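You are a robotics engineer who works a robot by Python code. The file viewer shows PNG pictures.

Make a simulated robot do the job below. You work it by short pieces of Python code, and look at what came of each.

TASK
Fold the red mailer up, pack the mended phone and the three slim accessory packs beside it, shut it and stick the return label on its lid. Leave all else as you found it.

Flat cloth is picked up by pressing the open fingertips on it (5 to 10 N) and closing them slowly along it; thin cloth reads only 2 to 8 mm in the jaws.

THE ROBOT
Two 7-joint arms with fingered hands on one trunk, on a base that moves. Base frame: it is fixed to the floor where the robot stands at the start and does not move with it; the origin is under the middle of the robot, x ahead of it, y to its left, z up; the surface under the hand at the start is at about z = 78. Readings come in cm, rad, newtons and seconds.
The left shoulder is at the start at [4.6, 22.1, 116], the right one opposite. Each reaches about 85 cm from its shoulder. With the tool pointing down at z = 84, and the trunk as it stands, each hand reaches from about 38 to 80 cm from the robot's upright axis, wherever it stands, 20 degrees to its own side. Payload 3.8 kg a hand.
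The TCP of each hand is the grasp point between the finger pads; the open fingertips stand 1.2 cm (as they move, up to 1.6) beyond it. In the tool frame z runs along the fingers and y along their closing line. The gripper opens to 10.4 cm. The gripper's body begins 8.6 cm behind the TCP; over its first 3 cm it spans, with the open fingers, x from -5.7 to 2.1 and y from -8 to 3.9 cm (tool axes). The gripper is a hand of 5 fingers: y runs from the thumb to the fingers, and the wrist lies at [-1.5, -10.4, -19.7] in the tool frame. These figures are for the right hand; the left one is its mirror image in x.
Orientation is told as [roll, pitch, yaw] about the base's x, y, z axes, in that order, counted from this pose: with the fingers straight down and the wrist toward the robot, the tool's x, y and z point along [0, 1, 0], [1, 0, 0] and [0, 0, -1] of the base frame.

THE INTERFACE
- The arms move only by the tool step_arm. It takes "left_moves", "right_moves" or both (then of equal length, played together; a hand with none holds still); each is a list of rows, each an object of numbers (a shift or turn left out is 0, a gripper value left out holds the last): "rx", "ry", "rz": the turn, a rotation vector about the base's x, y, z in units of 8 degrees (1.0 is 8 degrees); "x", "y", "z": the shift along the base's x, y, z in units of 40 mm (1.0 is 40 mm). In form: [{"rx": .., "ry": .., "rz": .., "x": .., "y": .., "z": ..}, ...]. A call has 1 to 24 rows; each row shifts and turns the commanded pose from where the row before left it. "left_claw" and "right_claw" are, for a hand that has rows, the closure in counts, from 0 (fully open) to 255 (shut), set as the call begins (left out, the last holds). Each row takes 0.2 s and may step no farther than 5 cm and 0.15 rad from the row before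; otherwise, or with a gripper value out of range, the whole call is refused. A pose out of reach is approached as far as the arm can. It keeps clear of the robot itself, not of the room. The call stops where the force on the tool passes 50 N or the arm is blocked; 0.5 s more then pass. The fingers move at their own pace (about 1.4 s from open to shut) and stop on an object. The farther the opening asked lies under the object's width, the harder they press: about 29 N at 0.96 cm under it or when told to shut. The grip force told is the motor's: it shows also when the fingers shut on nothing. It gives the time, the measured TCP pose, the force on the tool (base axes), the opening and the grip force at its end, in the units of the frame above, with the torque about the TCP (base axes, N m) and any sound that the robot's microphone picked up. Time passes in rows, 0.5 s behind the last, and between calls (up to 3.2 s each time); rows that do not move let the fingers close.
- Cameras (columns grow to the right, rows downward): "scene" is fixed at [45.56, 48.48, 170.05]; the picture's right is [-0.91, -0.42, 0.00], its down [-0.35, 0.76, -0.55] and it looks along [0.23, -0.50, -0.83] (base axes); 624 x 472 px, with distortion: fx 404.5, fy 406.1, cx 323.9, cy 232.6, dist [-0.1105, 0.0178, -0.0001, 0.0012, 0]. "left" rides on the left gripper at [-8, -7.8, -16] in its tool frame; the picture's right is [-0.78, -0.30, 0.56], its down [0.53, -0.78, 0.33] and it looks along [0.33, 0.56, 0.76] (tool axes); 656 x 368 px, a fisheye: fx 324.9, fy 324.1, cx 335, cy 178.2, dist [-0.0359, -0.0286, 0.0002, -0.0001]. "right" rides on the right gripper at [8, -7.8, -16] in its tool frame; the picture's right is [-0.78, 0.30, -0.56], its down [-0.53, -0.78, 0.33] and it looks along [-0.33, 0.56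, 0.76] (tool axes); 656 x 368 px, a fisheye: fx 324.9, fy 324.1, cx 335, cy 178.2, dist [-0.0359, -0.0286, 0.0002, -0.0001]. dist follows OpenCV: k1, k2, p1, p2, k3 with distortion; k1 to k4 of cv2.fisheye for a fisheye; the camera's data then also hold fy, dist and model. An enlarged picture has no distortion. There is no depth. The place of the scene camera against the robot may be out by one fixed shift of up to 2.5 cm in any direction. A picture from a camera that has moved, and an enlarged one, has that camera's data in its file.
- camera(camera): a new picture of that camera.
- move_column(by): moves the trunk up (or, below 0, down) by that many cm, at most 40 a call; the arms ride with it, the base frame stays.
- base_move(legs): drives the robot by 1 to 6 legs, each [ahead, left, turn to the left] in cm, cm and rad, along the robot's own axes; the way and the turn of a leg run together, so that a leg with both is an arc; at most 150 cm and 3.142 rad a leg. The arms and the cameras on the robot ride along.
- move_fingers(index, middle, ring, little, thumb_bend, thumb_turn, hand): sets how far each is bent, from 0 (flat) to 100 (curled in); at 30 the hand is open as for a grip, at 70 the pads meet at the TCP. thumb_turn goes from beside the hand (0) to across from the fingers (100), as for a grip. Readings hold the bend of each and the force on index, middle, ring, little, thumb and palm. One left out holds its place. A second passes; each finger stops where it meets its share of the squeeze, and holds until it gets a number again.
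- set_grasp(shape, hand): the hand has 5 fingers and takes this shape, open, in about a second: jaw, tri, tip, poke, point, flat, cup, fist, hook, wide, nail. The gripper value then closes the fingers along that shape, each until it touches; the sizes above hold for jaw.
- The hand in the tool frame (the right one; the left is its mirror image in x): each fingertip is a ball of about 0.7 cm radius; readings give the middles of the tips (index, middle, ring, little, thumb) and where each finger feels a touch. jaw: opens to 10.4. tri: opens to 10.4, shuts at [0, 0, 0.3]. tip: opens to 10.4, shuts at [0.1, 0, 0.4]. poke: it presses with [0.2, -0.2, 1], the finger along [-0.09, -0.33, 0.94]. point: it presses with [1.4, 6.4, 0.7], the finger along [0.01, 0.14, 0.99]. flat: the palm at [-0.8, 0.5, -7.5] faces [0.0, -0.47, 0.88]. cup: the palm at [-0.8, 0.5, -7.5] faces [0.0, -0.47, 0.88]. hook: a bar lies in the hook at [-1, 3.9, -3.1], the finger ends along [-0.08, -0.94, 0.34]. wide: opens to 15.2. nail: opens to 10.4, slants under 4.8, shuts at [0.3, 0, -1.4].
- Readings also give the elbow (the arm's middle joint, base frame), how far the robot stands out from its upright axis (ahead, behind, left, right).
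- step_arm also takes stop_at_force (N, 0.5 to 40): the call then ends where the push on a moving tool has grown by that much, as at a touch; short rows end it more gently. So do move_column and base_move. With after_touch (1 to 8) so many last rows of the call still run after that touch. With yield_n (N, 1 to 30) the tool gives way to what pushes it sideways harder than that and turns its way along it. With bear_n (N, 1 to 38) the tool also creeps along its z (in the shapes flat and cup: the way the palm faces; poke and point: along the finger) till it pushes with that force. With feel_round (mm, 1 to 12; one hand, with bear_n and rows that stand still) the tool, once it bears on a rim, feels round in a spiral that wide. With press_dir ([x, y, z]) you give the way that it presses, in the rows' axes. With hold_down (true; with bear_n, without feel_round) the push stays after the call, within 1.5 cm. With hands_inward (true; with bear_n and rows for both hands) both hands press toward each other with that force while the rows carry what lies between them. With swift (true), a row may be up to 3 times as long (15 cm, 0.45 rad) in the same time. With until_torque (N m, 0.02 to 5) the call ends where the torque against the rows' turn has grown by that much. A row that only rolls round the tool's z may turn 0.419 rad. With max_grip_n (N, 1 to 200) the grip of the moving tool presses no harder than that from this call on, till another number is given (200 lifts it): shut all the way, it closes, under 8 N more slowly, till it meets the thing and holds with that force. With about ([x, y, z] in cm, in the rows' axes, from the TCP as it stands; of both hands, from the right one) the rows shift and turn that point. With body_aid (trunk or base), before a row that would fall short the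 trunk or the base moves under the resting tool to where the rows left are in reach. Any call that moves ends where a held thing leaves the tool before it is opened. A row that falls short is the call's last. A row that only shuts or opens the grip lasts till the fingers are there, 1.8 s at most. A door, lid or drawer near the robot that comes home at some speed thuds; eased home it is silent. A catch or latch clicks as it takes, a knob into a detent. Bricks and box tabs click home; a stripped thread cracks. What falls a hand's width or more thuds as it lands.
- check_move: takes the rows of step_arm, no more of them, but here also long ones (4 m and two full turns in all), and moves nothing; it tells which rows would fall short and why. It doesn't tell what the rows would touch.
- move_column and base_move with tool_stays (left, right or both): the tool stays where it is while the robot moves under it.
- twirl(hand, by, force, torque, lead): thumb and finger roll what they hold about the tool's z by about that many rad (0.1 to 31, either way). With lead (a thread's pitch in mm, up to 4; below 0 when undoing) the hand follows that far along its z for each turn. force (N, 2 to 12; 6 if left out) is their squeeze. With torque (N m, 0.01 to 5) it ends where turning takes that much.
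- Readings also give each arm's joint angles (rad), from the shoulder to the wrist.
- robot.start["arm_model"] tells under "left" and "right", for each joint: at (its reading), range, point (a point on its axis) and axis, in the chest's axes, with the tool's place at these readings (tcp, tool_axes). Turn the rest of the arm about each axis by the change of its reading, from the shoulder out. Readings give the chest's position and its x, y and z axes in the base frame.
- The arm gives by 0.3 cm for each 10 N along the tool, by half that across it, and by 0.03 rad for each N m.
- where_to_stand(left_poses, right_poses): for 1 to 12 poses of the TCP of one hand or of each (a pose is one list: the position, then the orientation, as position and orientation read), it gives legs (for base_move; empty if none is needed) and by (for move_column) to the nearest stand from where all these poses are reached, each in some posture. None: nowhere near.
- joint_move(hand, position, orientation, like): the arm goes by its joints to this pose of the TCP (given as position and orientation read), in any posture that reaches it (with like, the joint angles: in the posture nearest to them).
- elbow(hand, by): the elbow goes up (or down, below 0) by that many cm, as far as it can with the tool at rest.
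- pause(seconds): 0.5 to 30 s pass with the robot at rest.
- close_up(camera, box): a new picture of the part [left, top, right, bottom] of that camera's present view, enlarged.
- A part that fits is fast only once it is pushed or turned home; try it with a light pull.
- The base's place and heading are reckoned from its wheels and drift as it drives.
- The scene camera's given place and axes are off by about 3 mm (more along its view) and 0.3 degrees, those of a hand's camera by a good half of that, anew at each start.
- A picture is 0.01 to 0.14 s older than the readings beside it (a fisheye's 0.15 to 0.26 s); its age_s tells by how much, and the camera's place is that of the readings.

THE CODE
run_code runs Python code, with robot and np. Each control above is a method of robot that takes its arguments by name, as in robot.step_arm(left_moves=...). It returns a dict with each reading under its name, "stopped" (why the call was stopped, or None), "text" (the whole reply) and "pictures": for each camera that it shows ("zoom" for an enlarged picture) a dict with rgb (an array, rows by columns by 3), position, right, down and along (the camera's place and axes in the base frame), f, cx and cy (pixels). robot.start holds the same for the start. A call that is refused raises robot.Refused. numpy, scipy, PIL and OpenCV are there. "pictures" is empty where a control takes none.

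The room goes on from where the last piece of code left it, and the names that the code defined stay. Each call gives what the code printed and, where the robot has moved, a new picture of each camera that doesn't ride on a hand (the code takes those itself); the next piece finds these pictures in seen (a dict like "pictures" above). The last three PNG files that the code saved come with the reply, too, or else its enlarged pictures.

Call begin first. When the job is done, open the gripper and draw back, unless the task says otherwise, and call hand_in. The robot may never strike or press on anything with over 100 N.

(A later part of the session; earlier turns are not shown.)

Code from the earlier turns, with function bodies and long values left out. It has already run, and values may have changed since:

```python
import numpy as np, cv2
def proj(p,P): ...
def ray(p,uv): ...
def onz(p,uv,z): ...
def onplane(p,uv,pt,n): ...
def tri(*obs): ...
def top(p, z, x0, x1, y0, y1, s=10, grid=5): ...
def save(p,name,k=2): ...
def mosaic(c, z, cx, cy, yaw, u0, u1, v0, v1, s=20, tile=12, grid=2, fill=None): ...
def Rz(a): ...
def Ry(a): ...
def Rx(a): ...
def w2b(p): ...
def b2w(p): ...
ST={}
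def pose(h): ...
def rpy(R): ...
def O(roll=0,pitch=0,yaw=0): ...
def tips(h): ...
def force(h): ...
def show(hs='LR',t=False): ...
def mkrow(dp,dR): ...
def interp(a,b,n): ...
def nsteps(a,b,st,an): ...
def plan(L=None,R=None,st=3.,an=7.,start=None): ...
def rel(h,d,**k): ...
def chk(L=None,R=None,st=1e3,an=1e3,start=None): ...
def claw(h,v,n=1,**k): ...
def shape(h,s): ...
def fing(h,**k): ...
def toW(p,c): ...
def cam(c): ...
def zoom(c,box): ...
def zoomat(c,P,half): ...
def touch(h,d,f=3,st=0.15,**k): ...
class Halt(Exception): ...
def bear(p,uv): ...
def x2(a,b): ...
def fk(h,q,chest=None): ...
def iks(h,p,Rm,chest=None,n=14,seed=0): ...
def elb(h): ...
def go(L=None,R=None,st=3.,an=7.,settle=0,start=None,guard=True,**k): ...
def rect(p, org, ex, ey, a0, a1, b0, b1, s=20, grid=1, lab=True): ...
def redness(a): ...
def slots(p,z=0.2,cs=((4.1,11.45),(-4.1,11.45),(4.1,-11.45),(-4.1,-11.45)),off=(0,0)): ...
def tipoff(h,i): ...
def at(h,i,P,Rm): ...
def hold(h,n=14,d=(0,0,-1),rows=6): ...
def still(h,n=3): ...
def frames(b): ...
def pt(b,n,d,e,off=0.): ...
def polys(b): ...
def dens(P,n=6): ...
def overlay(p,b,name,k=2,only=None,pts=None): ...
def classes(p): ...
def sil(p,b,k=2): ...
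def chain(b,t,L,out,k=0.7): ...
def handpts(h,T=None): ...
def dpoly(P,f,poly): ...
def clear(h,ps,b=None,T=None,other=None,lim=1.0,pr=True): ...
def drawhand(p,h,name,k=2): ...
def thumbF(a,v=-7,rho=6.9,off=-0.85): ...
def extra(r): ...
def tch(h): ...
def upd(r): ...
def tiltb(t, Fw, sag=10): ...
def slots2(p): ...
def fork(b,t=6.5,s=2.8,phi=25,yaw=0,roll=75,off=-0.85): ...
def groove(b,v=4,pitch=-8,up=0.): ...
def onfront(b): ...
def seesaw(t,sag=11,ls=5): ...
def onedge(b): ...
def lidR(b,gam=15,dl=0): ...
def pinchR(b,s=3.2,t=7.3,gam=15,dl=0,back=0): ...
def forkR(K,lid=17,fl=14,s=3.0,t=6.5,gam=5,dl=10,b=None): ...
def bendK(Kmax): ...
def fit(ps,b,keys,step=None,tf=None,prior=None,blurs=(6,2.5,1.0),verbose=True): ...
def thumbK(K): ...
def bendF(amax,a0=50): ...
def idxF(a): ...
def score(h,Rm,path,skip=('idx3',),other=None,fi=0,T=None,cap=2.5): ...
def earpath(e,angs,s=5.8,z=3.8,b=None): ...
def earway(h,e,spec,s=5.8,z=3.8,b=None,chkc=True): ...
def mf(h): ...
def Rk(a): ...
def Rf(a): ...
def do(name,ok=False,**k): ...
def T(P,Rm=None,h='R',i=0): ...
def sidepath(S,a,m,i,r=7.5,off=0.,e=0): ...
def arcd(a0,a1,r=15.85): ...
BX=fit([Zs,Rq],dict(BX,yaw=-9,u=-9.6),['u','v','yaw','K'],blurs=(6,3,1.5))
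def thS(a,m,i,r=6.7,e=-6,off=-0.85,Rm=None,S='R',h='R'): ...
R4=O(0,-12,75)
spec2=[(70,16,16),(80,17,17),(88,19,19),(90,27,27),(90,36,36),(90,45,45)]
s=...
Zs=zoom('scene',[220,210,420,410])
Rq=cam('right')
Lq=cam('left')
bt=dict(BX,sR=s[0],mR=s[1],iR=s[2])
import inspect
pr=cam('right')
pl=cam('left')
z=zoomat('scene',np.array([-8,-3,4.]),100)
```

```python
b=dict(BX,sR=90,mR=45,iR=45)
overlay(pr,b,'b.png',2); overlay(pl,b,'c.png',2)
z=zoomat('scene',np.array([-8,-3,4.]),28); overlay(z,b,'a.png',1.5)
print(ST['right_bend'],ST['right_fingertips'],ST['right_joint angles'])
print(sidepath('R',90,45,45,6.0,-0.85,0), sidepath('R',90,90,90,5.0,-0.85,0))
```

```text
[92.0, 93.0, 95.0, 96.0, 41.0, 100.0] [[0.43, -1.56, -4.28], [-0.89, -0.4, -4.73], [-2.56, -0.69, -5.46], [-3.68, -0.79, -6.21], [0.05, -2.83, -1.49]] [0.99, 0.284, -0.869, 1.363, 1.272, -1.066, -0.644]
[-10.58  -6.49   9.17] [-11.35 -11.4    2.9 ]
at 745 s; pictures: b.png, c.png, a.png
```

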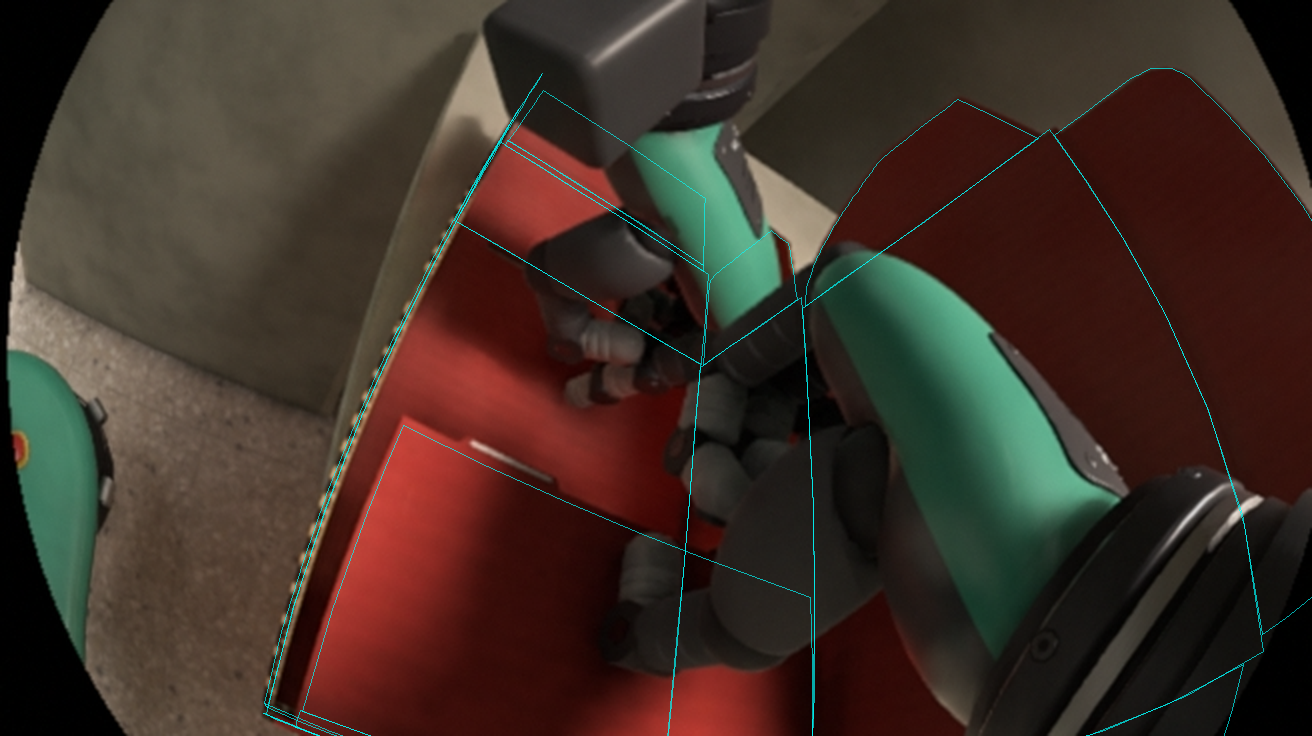

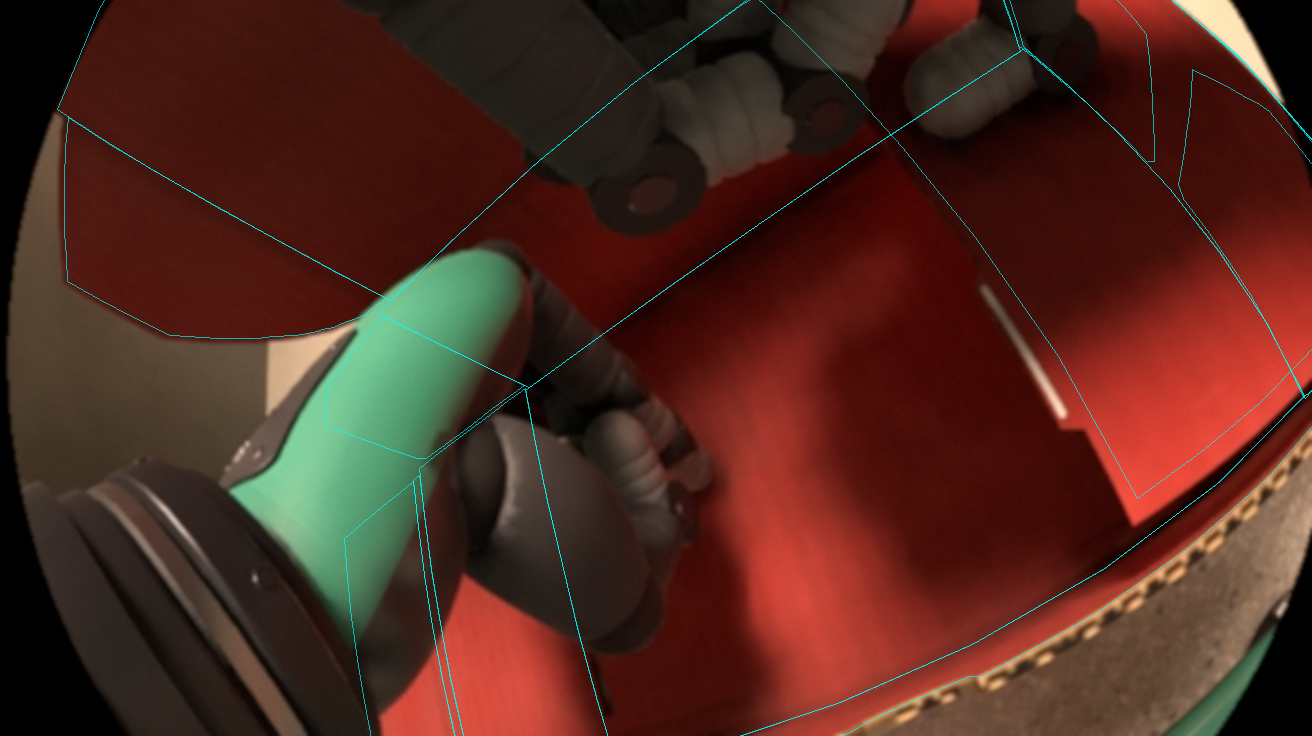

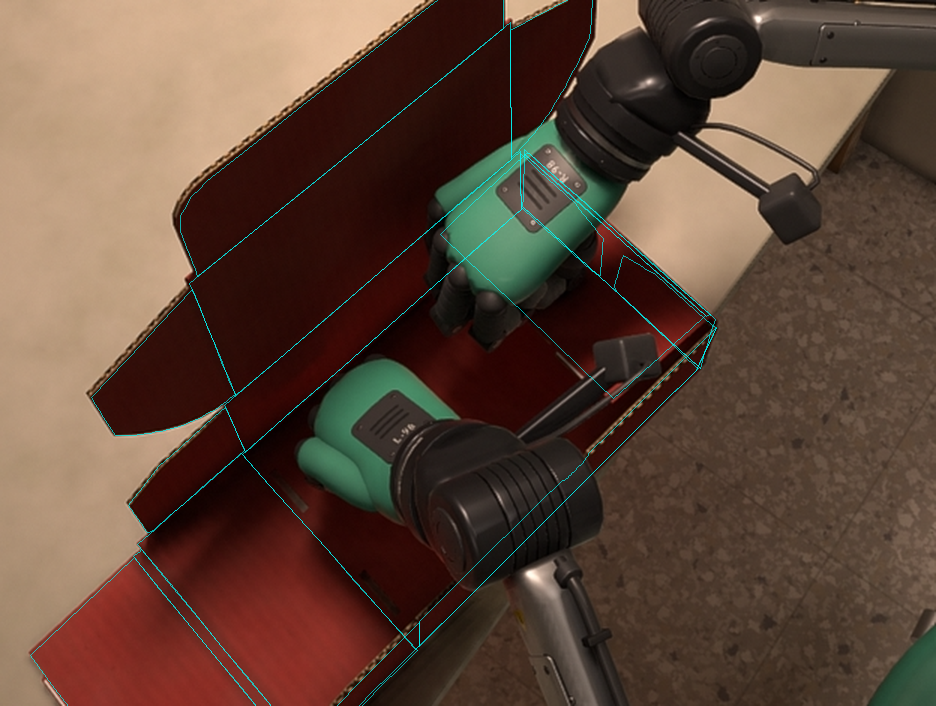

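```python
R4=pose('R')[1]
def jawT(w):
    # approx tips for jaw with opening w
    s=w/10.4; bz=0.5*4*s*(1-s)
    Op=np.array([[0.6,5.9,0.3],[-1.1,5.9,0.4],[-2.8,6,0],[-4.3,5.7,-1.9],[0,-6,0.2]]);Sh=np.array([[0.6,0.7,0.4],[-1.1,0.7,0.4],[-2.7,0.8,0],[-4.2,1,-1.2],[0,-0.8,0.3]])
    T=Sh+(Op-Sh)*s;T[:,2]+=bz*0.8;return T
def jawpose(a,m,i,r,pitch,w=None,S='R',e=-0.3,off=-0.8):
    P=sidepath(S,a,m,i,r,off,e); Rm=O(0,pitch,BX['yaw']+90)
    b=dict(BX,**{'s'+S:a,'m'+S:m,'i'+S:i}); f=frames(b)['s'+S]
    if w is None:
        ws=np.linspace(0,10.4,105); d=[]
        for x in ws:
            T=jawT(x); p=P-Rm@T[1]; d.append((p+Rm@T[4]-f[0])@f[3]+0.85)
        w=ws[np.argmin(np.abs(d))]
    T=jawT(w); p=P-Rm@T[1]
    return p,Rm,w,T,b
for (a,m,r,pi) in [(60,20,5.5,-25),(75,30,5.5,-25),(90,40,5.5,-25),(90,50,5.3,-25),(90,60,5.2,-20),(90,70,5.1,-12),(90,80,5,-6),(90,90,5,0)]:
    p,Rm,w,T,b=jawpose(a,m,m,r,pi,w=8 if a<90 else None)
    print(a,2*m,'w',round(w,1),'thumb',p+Rm@T[4],chk(R=(p,Rm))[:150]); clear('R',(p,Rm),b,T=T,other=pose('L'),lim=0.8)
for m in (48,52,56):
    P=sidepath('R',89,m,m,6.1,-0.8,-0.2)
    go(R=at('R',4,P,R4) if isinstance(at('R',4,P,R4),tuple) else (at('R',4,P,R4),R4),st=0.5)
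    print(m,tips('R')[4],force('R'))
pl=cam('left'); overlay(pl,dict(BX,sR=89,mR=56,iR=56),'c.png',2)
```

```text
60 40 w 8 thumb [-14.89 -24.99   9.15] every row is in reach | right fingertips at the last pose, as now bent (base frame): [[50.8, -2.4, 92.8], [52.3, -2.1, 93.6], [53.6, -3.2, 94.2], [54.
    R [-14.2 -20.9  11.6] iR/mid3:-0.03 iR/idx3:0.01 iR/mid2:0.07 iR/ring3:0.12 iR/idx2:0.59 iR/ring2:0.74
75 60 w 8 thumb [-14.07 -19.76   8.81] every row is in reach | right fingertips at the last pose, as now bent (base frame): [[52.7, 2.6, 92.5], [54.2, 2.9, 93.3], [55.5, 1.7, 93.9], [56.4, 
    R [-13.4 -15.7  11.3] iR/mid3:-0.03 iR/idx3:0.04 iR/ring3:0.31
90 80 w 5.6 thumb [-13.08 -13.45   7.24] every row is in reach | right fingertips at the last pose, as now bent (base frame): [[54.6, 7.4, 90.5], [56.1, 7.8, 91.3], [57.4, 6.6, 91.9], [58.3, 
    R [-12.6 -10.5   9.3] iR/mid3:-0.03 sR/th3:-0.01 iR/idx3:0.02 mR/th3:0.19 iR/ring3:0.38 eFR/th3:0.41 iR/th3:0.67
90 100 w 5.8 thumb [-13.09 -13.47   5.21] every row is in reach | right fingertips at the last pose, as now bent (base frame): [[54.6, 7.5, 88.5], [56.1, 7.8, 89.3], [57.4, 6.7, 89.9], [58.3, 
    R [-12.6 -10.4   7.4] iR/mid3:-0.03 sR/th3:0.01 iR/idx3:0.02 eFR/th3:0.26 iR/ring3:0.36 sR/th2:0.6 mR/th2:0.64
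90 120 w 5.1 thumb [-13.08 -13.44   4.18] every row is in reach | right fingertips at the last pose, as now bent (base frame): [[54.7, 7.7, 87.3], [56.2, 8.0, 88.1], [57.5, 7.0, 88.7], [58.4, 
    R [-12.6 -10.5   5.9] iR/mid3:-0.03 sR/th3:-0.02 iR/idx3:0 eFR/th3:0.23 iR/ring3:0.3 sR/th2:0.44 eFR/th2:0.69 mR/th2:0.76
90 140 w 3.9 thumb [-13.09 -13.47   3.72] every row is in reach | right fingertips at the last pose, as now bent (base frame): [[54.7, 7.8, 86.7], [56.3, 8.2, 87.3], [57.6, 7.2, 88.0], [58.6, 
    R [-12.7 -10.9   4.9] iR/mid3:-0.03 iR/idx3:-0.01 sR/th3:0.01 iR/ring3:0.25 eFR/th3:0.26 sR/th2:0.27 eFR/th2:0.52 mR/th2:0.6
90 160 w 2.4 thumb [-13.08 -13.45   3.29] every row is in reach | right fingertips at the last pose, as now bent (base frame): [[54.7, 7.6, 86.1], [56.2, 8.1, 86.6], [57.6, 7.2, 87.3], [58.6, 
    R [-12.8 -11.5   4.1] iR/mid3:-0.03 iR/idx3:-0.02 sR/th3:-0.01 iR/ring3:0.16 sR/th2:0.17 eFR/th3:0.24 eFR/th2:0.42 sR/th1:0.42 mR/th1:0.42
90 180 w 0.8 thumb [-13.09 -13.51   3.01] every row is in reach | right fingertips at the last pose, as now bent (base frame): [[54.5, 7.3, 85.6], [56.1, 7.8, 86.0], [57.5, 7.0, 86.8], [58.5, 
    R [-12.9 -12.3   3.4] iR/idx3:-0.03 iR/mid3:-0.03 sR/th3:0.05 iR/ring3:0.07 sR/th2:0.17 iR/lit3:0.23 sR/th1:0.24 mR/th1:0.24 eFR/th3:0.3
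48 [-10.67  -6.33   8.54] [0.62 0.44 3.2 ]
52 [-10.74  -6.43   7.64] [1.27 0.28 2.  ]
56 [-10.73  -6.7    6.77] [0.46 0.71 2.6 ]
at 747 s; pictures: scene, c.png
```

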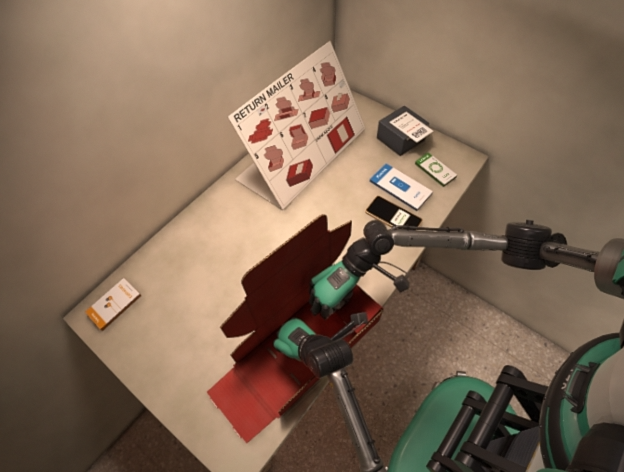

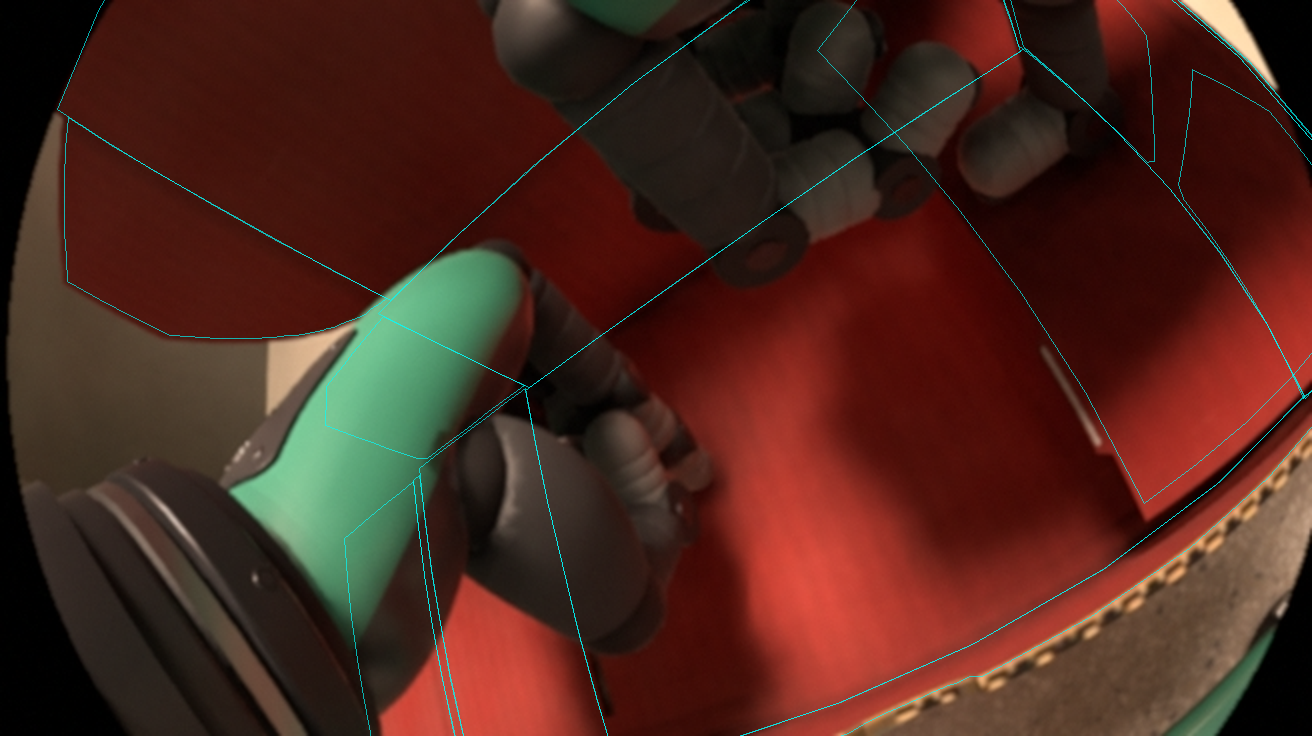

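```python
W=[]
for a,m in [(89,48),(86,42),(80,37),(72,32),(65,27),(60,23),(55,18)]:
    P=sidepath('R',a,m,m,6.3,-0.85,-0.2); q=at('R',4,P,R4); W.append(q if isinstance(q,tuple) else (q,R4))
W.append((W[-1][0]+np.array([-0.6,-4,2.5]),R4))
print([w[0].round(1) for w in W])
go(R=W,st=1.2)
show('LR')
ps=zoomat('scene',np.array([-10,-8,6.]),26); pl=cam('left'); pr=cam('right')
b=dict(BX,sR=60,mR=23,iR=23)
overlay(ps,b,'a.png',1.5); overlay(pl,b,'c.png',2); overlay(pr,b,'b.png',2)
```

```text
[array([-9.9, -3.2,  7.8]), array([-10. ,  -4. ,   9.4]), array([-10.3,  -5.6,  11. ]), array([-10.7,  -8.1,  12.2]), array([-11.1, -10.7,  12.8]), array([-11.4, -12.8,  12.9]), array([-11.7, -15.1,  12.5]), array([-12.3, -19.1,  15. ])]
L p [-8.56  4.44  1.33] rpy [-0.1 -0.5 -7.9] F [-2.2  1.3 14.6] w 0.01 ff [14.8, 0.1, 0.1, 0.0, 0.1, 0.0] q [ 0.53  0.39 -0.49  1.71  0.3  -1.27  0.4 ] elb [-47.  23.  13.]
R p [-12.49 -19.01  14.91] rpy [ -0.6 -12.1  74.9] F [-0.3  0.3  0. ] w 1.68 ff [0.0, 0.0, 0.1, 0.1, 0.1, 0.1] q [ 0.9   0.68 -0.64  1.67  1.52 -1.25 -0.71] elb [-42. -49.  22.]
at 752 s; pictures: scene, a.png, c.png, b.png
```

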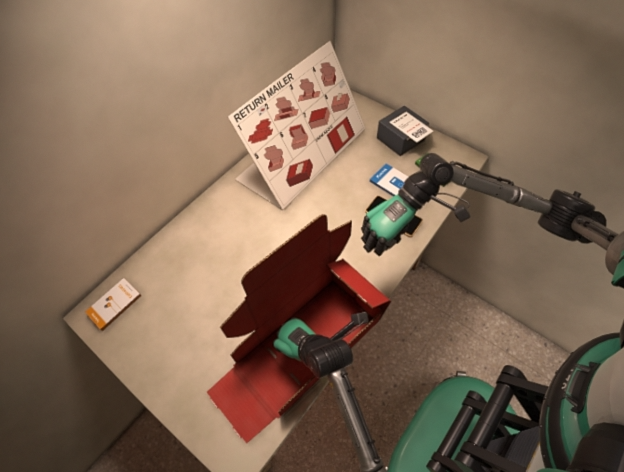

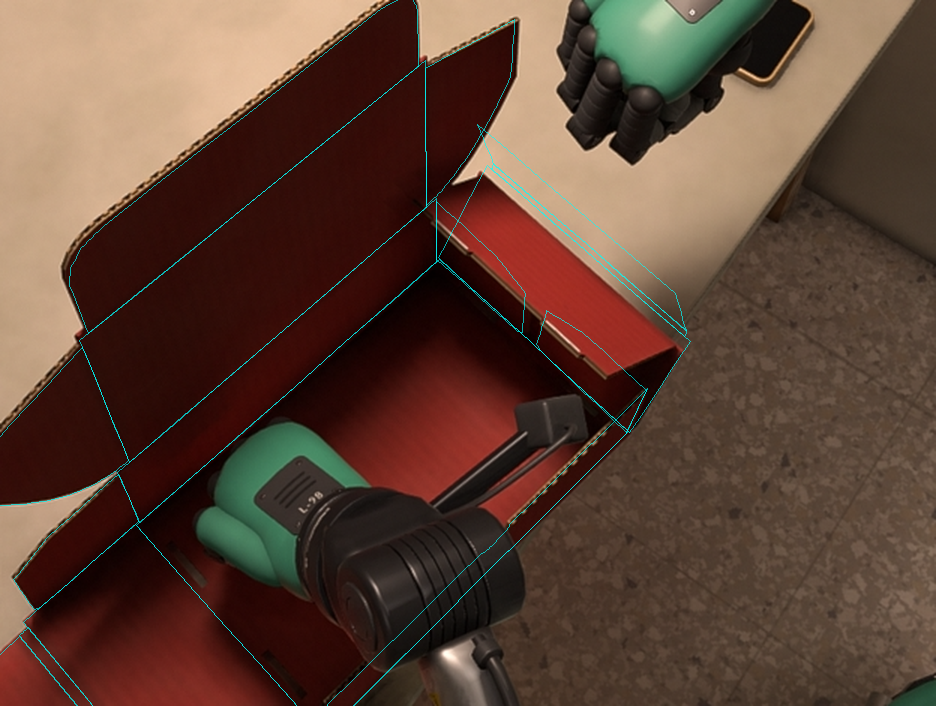

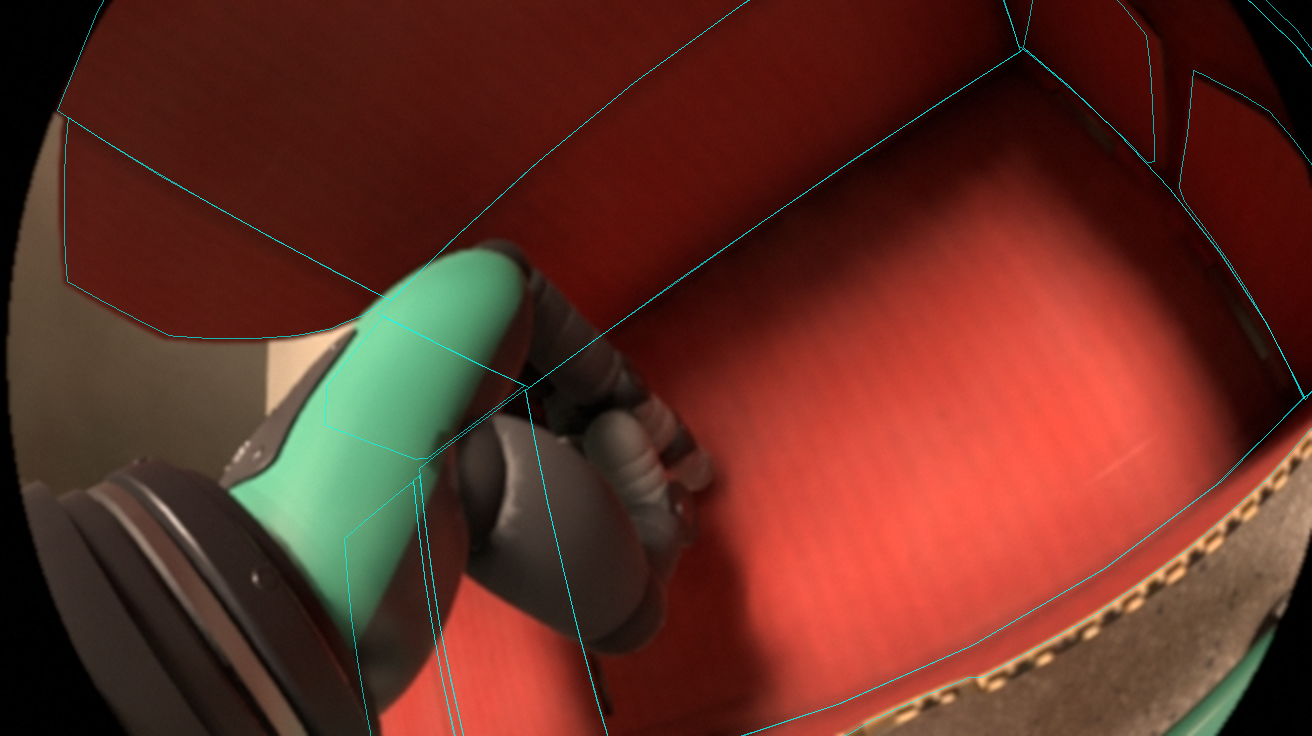

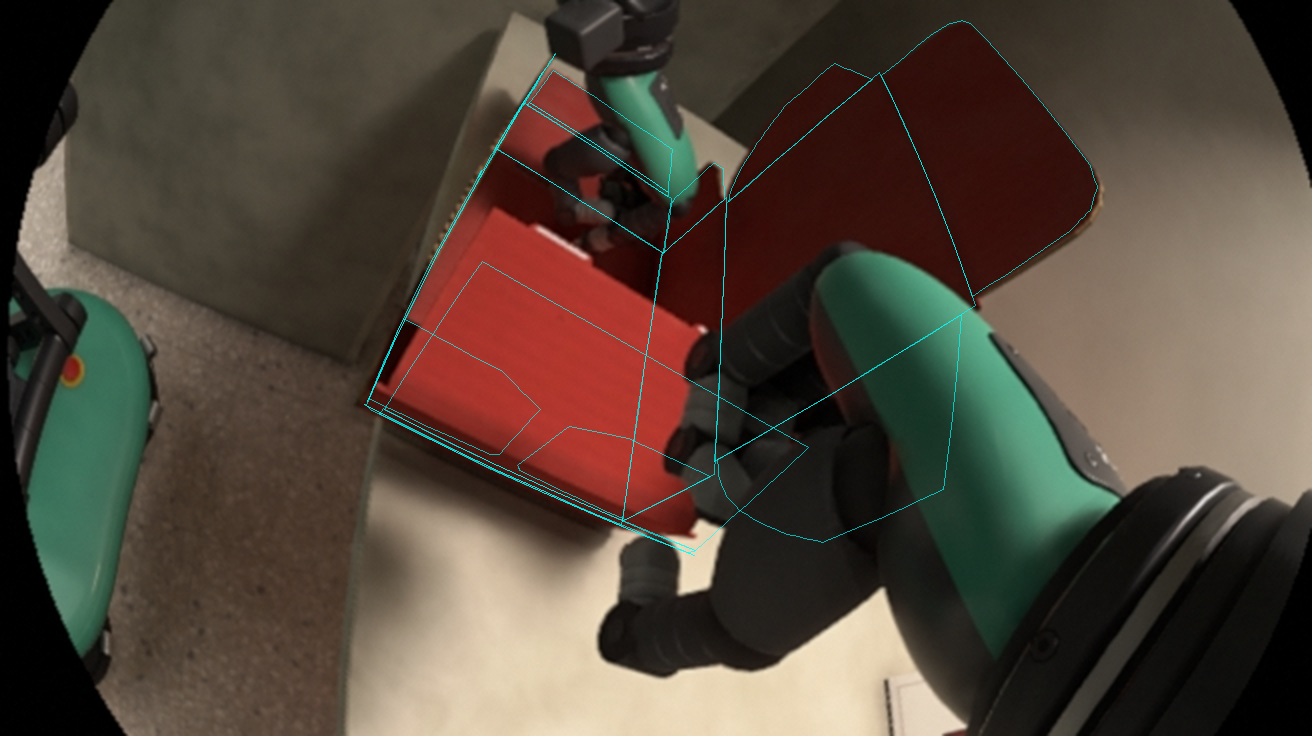

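```python
from scipy.optimize import least_squares
def fitpts(obs,b,keys):
    def res(x):
        c=dict(b,**dict(zip(keys,x))); 
        return np.concatenate([(proj(p,pt(c,n,d,e))-np.array(uv))*np.linalg.norm(p['position']-pt(c,n,d,e))/p['f'] for p,uv,(n,d,e) in obs]+[0.003*(x-np.array([b[k] for k in keys]))])
    s=least_squares(res,[b[k] for k in keys]); c=dict(b,**dict(zip(keys,map(float,s.x))))
    print({k:round(c[k],2) for k in keys},'res',s.fun[:-len(keys)].round(2)); return c
b=fitpts([(ps,(606/1.5,377/1.5),('iR',7.5,-7.15)),(pr,(492/2,208/2),('iR',7.5,-7.15)),(ps,(677/1.5,348/1.5),('iR',0,-7.45)),(pr,(388/2,386/2),('iR',0,-7.45)),(ps,(484/1.5,173/1.5),('sR',7.8,7.9))],dict(BX,sR=66,mR=40,iR=40),['sR','mR','iR'])
rel('R',[0,0,3]); shape('R','jaw'); claw('R',70); show('R',True); print(ST['right_fingertips'])
```

```text
{'sR': 64.94, 'mR': 77.45, 'iR': -0.55} res [-0.06 -0.09  0.01  0.31 -0.27 -0.3   0.23 -0.09 -0.26 -0.31]
R p [-12.51 -18.92  17.86] rpy [ -0.6 -12.1  74.9] F [-0.9 -0.7 -0.3] w 7.45 ff [0.0, 0.1, 0.1, 0.0, 0.0, 0.1] q [ 0.95  0.68 -0.63  1.68  1.54 -1.3  -0.66] elb [-41. -49.  23.]
  bend [42.0, 42.0, 41.0, 41.0, 41.0, 99.0] tips [[-11.94, -14.56, 18.37], [-10.3, -14.98, 18.41], [-8.77, -15.28, 18.87], [-7.26, -15.95, 20.23], [-13.56, -23.09, 16.62]]
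[[0.58, 4.36, 0.41], [-1.11, 4.39, 0.39], [-2.67, 4.59, -0.02], [-4.32, 4.63, -1.39], [-0.07, -4.47, 0.31]]
at 755 s; pictures: scene
```

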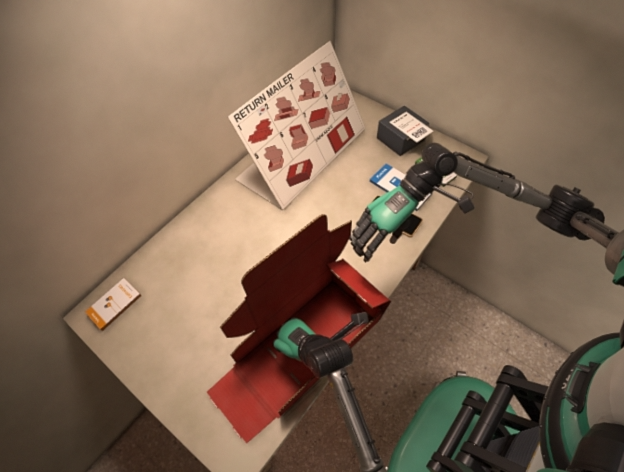

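```python
def jawT(w):
    s=w/10.4
    Op=np.array([[0.6,5.9,0.35],[-1.1,5.9,0.4],[-2.7,6,0],[-4.3,5.9,-1.6],[0,-6,0.25]]);Sh=np.array([[0.6,0.7,0.4],[-1.1,0.7,0.4],[-2.7,0.8,0],[-4.2,1,-1.2],[0,-0.8,0.3]])
    return Sh+(Op-Sh)*s
def cw(w): return int(np.clip(round(255*(1-(w+0.1)/10.4)),0,255))
def jp(a,psi,r,pitch,w=None,**k):
    m=min(psi,90); return jawpose(a,m,psi-m,r,pitch,w=w,**k)
p0=jp(65,77,5.4,-22,w=7.45,off=-2.5)
W=[(p0[0],p0[1])]+[jp(a,s,5.4,-22,w=7.45)[:2] for a,s in [(65,77),(72,79),(79,82),(85,86),(88,92)]]
for a,s in [(65,77),(88,92)]:
    q=jp(a,s,5.4,-22,w=7.45); clear('R',q[:2],q[4],other=pose('L'),lim=1.5)
go(R=W[0],st=2); go(R=W[1:],st=0.6)
show('R',True)
pl=cam('left'); pr=cam('right'); b=jp(88,92,5.4,-22)[4]
overlay(pl,b,'c.png',2); overlay(pr,b,'b.png',2)
```

```text
R [-13.5 -15.9  10.2] iR/idx3:-0.02 iR/mid3:-0.01 iR/ring3:0.33 iR/mid2:0.99 iR/idx2:1.33
    R [-12.7 -11.2   7.4] iR/idx3:-0.06 iR/mid3:-0.03 iR/ring3:0.42
R p [-12.77 -11.28   7.59] rpy [ -0.3 -22.1  81. ] F [-0.5 -0.5  1.8] w 7.42 ff [0.2, 0.7, 0.0, 0.1, 0.1, 0.0] q [ 0.78  0.5  -0.69  1.51  1.58 -1.09 -1.  ] elb [-43. -44.  18.]
  bend [41.0, 41.0, 41.0, 41.0, 42.0, 99.0] tips [[-12.61, -6.9, 8.9], [-10.95, -7.22, 8.86], [-9.47, -7.51, 9.35], [-7.92, -8.25, 10.64], [-13.38, -15.21, 5.67]]
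at 760 s; pictures: scene, c.png, b.png
```

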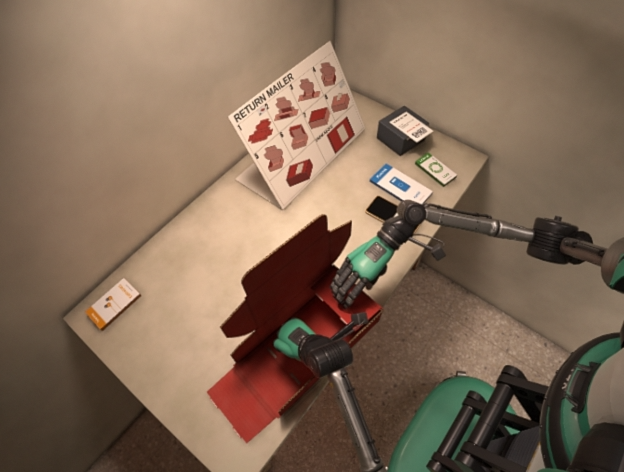

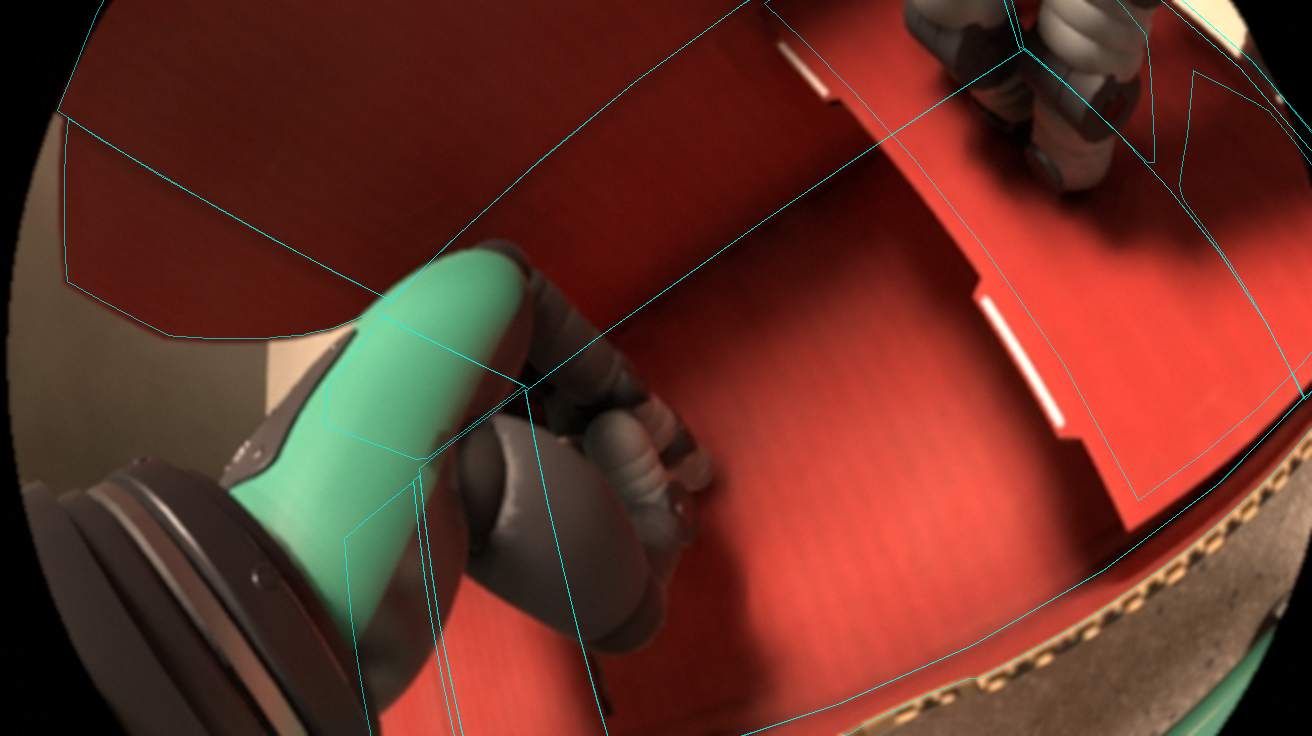

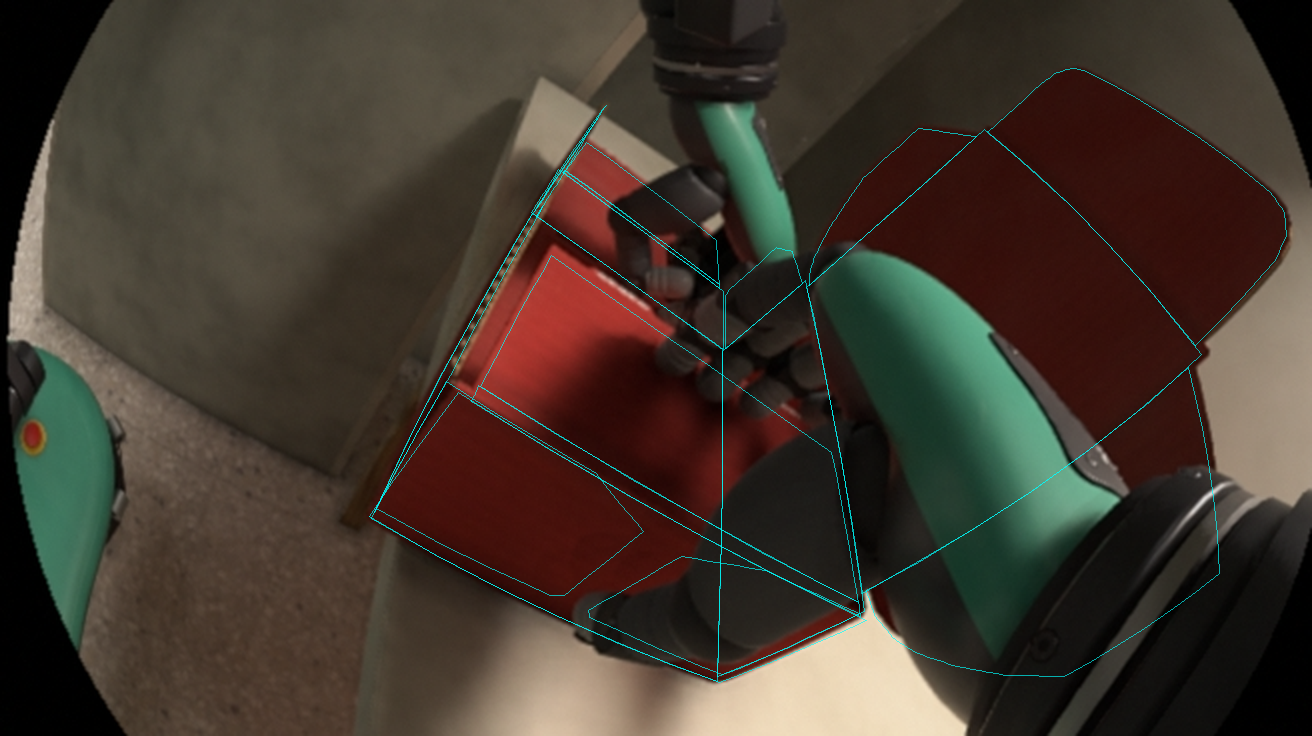

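```python
def rollstep(psi,r,pitch,h='R',**k):
    p,Rm,w,T,b=jp(90,psi,r,pitch)
    go(R=(p,Rm),st=0.35,an=2,right_claw=cw(w),**k)
    print(psi,'w',round(w,2),ST['right_gripper_width'],'F',force('R').round(1),ST['right_finger forces'],tips('R')[[1,4]].round(1).tolist())
    return b
for psi,r,pi in [(98,5.4,-20),(108,5.35,-17),(118,5.3,-14),(128,5.2,-11),(138,5.1,-8),(148,5.0,-5)]:
    b=rollstep(psi,r,pi)
pl=cam('left'); pr=cam('right')
overlay(pl,b,'c.png',2); overlay(pr,b,'b.png',2); show('L')
```

```text
98 w 5.8 5.93 F [ 0.  -1.1  1.2] [0.0, 0.8, 0.1, 0.0, 0.1, 0.0] [[-11.0, -6.8, 7.9], [-13.2, -13.6, 5.4]]
108 w 5.6 5.28 F [-0.3 -3.2  4. ] [0.6, 0.7, 0.1, 0.0, 4.4, 0.0] [[-11.1, -7.0, 7.0], [-13.2, -13.3, 5.1]]
118 w 5.2 5.3 F [-1.2 -0.7  2. ] [0.9, 0.4, 0.0, 0.0, 1.0, 0.1] [[-10.9, -7.0, 6.2], [-12.9, -13.4, 4.7]]
128 w 4.6 4.31 F [ 0.7 -1.8  4.2] [1.7, 0.3, 0.4, 0.0, 3.9, 0.0] [[-10.9, -7.8, 5.2], [-12.9, -13.1, 4.2]]
138 w 4.0 3.97 F [ 1.8 -0.1  1.6] [1.8, 0.6, 0.4, 0.1, 1.7, 0.0] [[-11.3, -8.4, 4.6], [-13.2, -13.5, 3.9]]
148 w 3.3 3.23 F [-1.2 -3.2  2.5] [2.6, 0.4, 0.0, 0.0, 6.4, 0.0] [[-11.3, -9.2, 4.3], [-13.2, -13.4, 3.8]]
L p [-8.58  4.42  1.33] rpy [-0.1 -0.5 -7.9] F [-0.3  1.7 14.4] w 0.01 ff [14.3, 0.1, 0.0, 0.0, 0.0, 0.0] q [ 0.53  0.39 -0.49  1.71  0.3  -1.27  0.4 ] elb [-47.  23.  14.]
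at 766 s; pictures: scene, c.png, b.png
```

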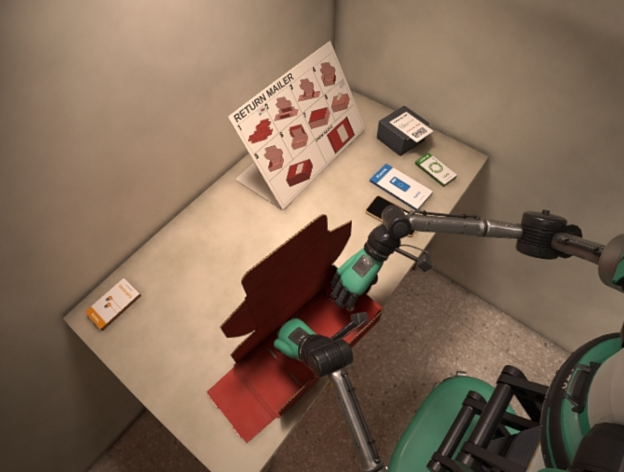

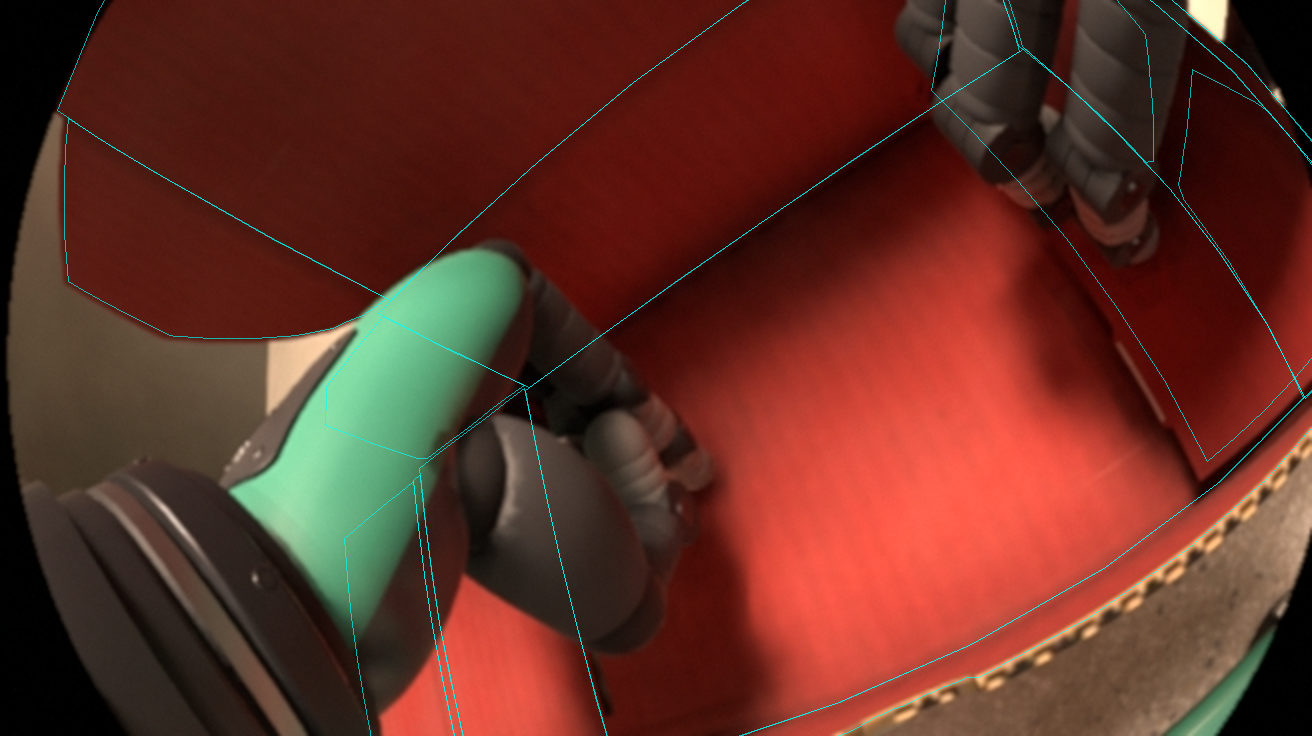

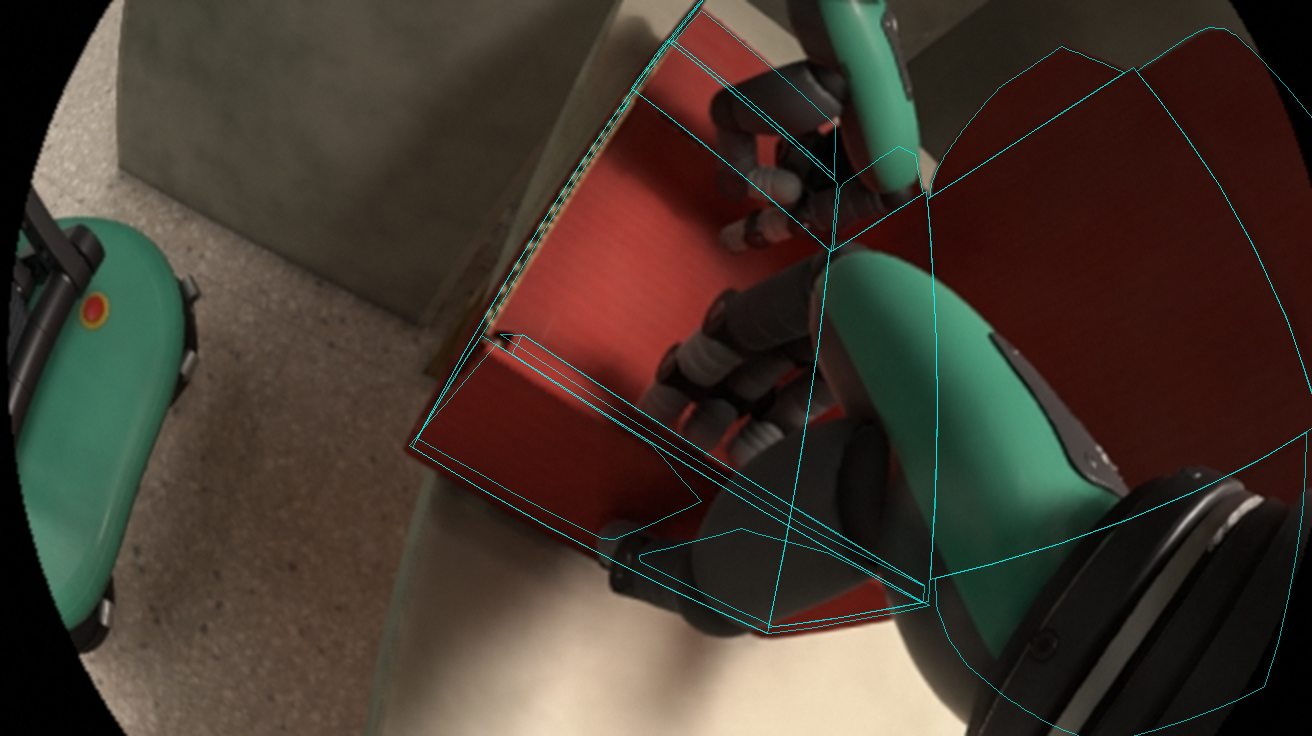

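```python
for psi,r,pi in [(156,5.0,-3),(164,5.0,-1),(172,5.0,0)]:
    b=rollstep(psi,r,pi)
p,Rm,w,T,b=jp(90,180,5.0,0)
go(R=(p+np.array([0,0.05,0]),Rm),st=0.2,right_claw=255,settle=4,max_grip_n=18)
show('LR',True)
pl=cam('left'); pr=cam('right')
overlay(pl,b,'c.png',2); overlay(pr,b,'b.png',2)
```

```text
156 w 2.7 2.89 F [-0.7 -4.9  5.3] [2.1, 0.1, 0.1, 0.0, 6.8, 0.0] [[-11.4, -9.7, 3.8], [-13.1, -13.4, 3.7]]
164 w 2.1 2.58 F [-1.9 -4.1  5.3] [4.8, 0.9, 0.0, 0.2, 9.7, 0.0] [[-11.4, -9.9, 3.4], [-13.0, -13.5, 3.4]]
172 w 1.4 2.46 F [0.8 1.  6.5] [7.7, 2.5, 0.0, 0.0, 8.4, 0.0] [[-11.5, -10.0, 3.5], [-13.0, -13.4, 3.5]]
L p [-8.58  4.42  1.32] rpy [-0.3 -0.5 -8. ] F [-1.8  0.6 13.6] w 0.01 ff [13.9, 0.0, 0.1, 0.1, 0.0, 0.0] q [ 0.53  0.39 -0.49  1.71  0.3  -1.26  0.4 ] elb [-47.  23.  14.]
  bend [69.0, 93.0, 95.0, 96.0, 100.0, 100.0] tips [[-8.27, 4.19, 0.92], [-8.89, 5.4, 6.03], [-8.98, 7.04, 6.9], [-9.04, 8.18, 7.39], [-9.07, 3.98, 5.47]]
R p [-12.86 -11.96   3.6 ] rpy [-0.1 -0.5 81.4] F [ 2.   7.2 11.8] w 2.22 ff [13.3, 6.7, 2.2, 0.1, 13.6, 0.0] q [ 0.94  0.44 -0.89  1.44  1.3  -1.22 -0.77] elb [-39. -42.  20.]
  bend [62.0, 62.0, 63.0, 65.0, 63.0, 100.0] tips [[-13.24, -10.03, 3.16], [-11.55, -10.32, 3.35], [-9.9, -10.66, 3.63], [-8.41, -11.03, 4.84], [-13.08, -13.36, 3.4]]
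at 771 s; pictures: scene, c.png, b.png
```

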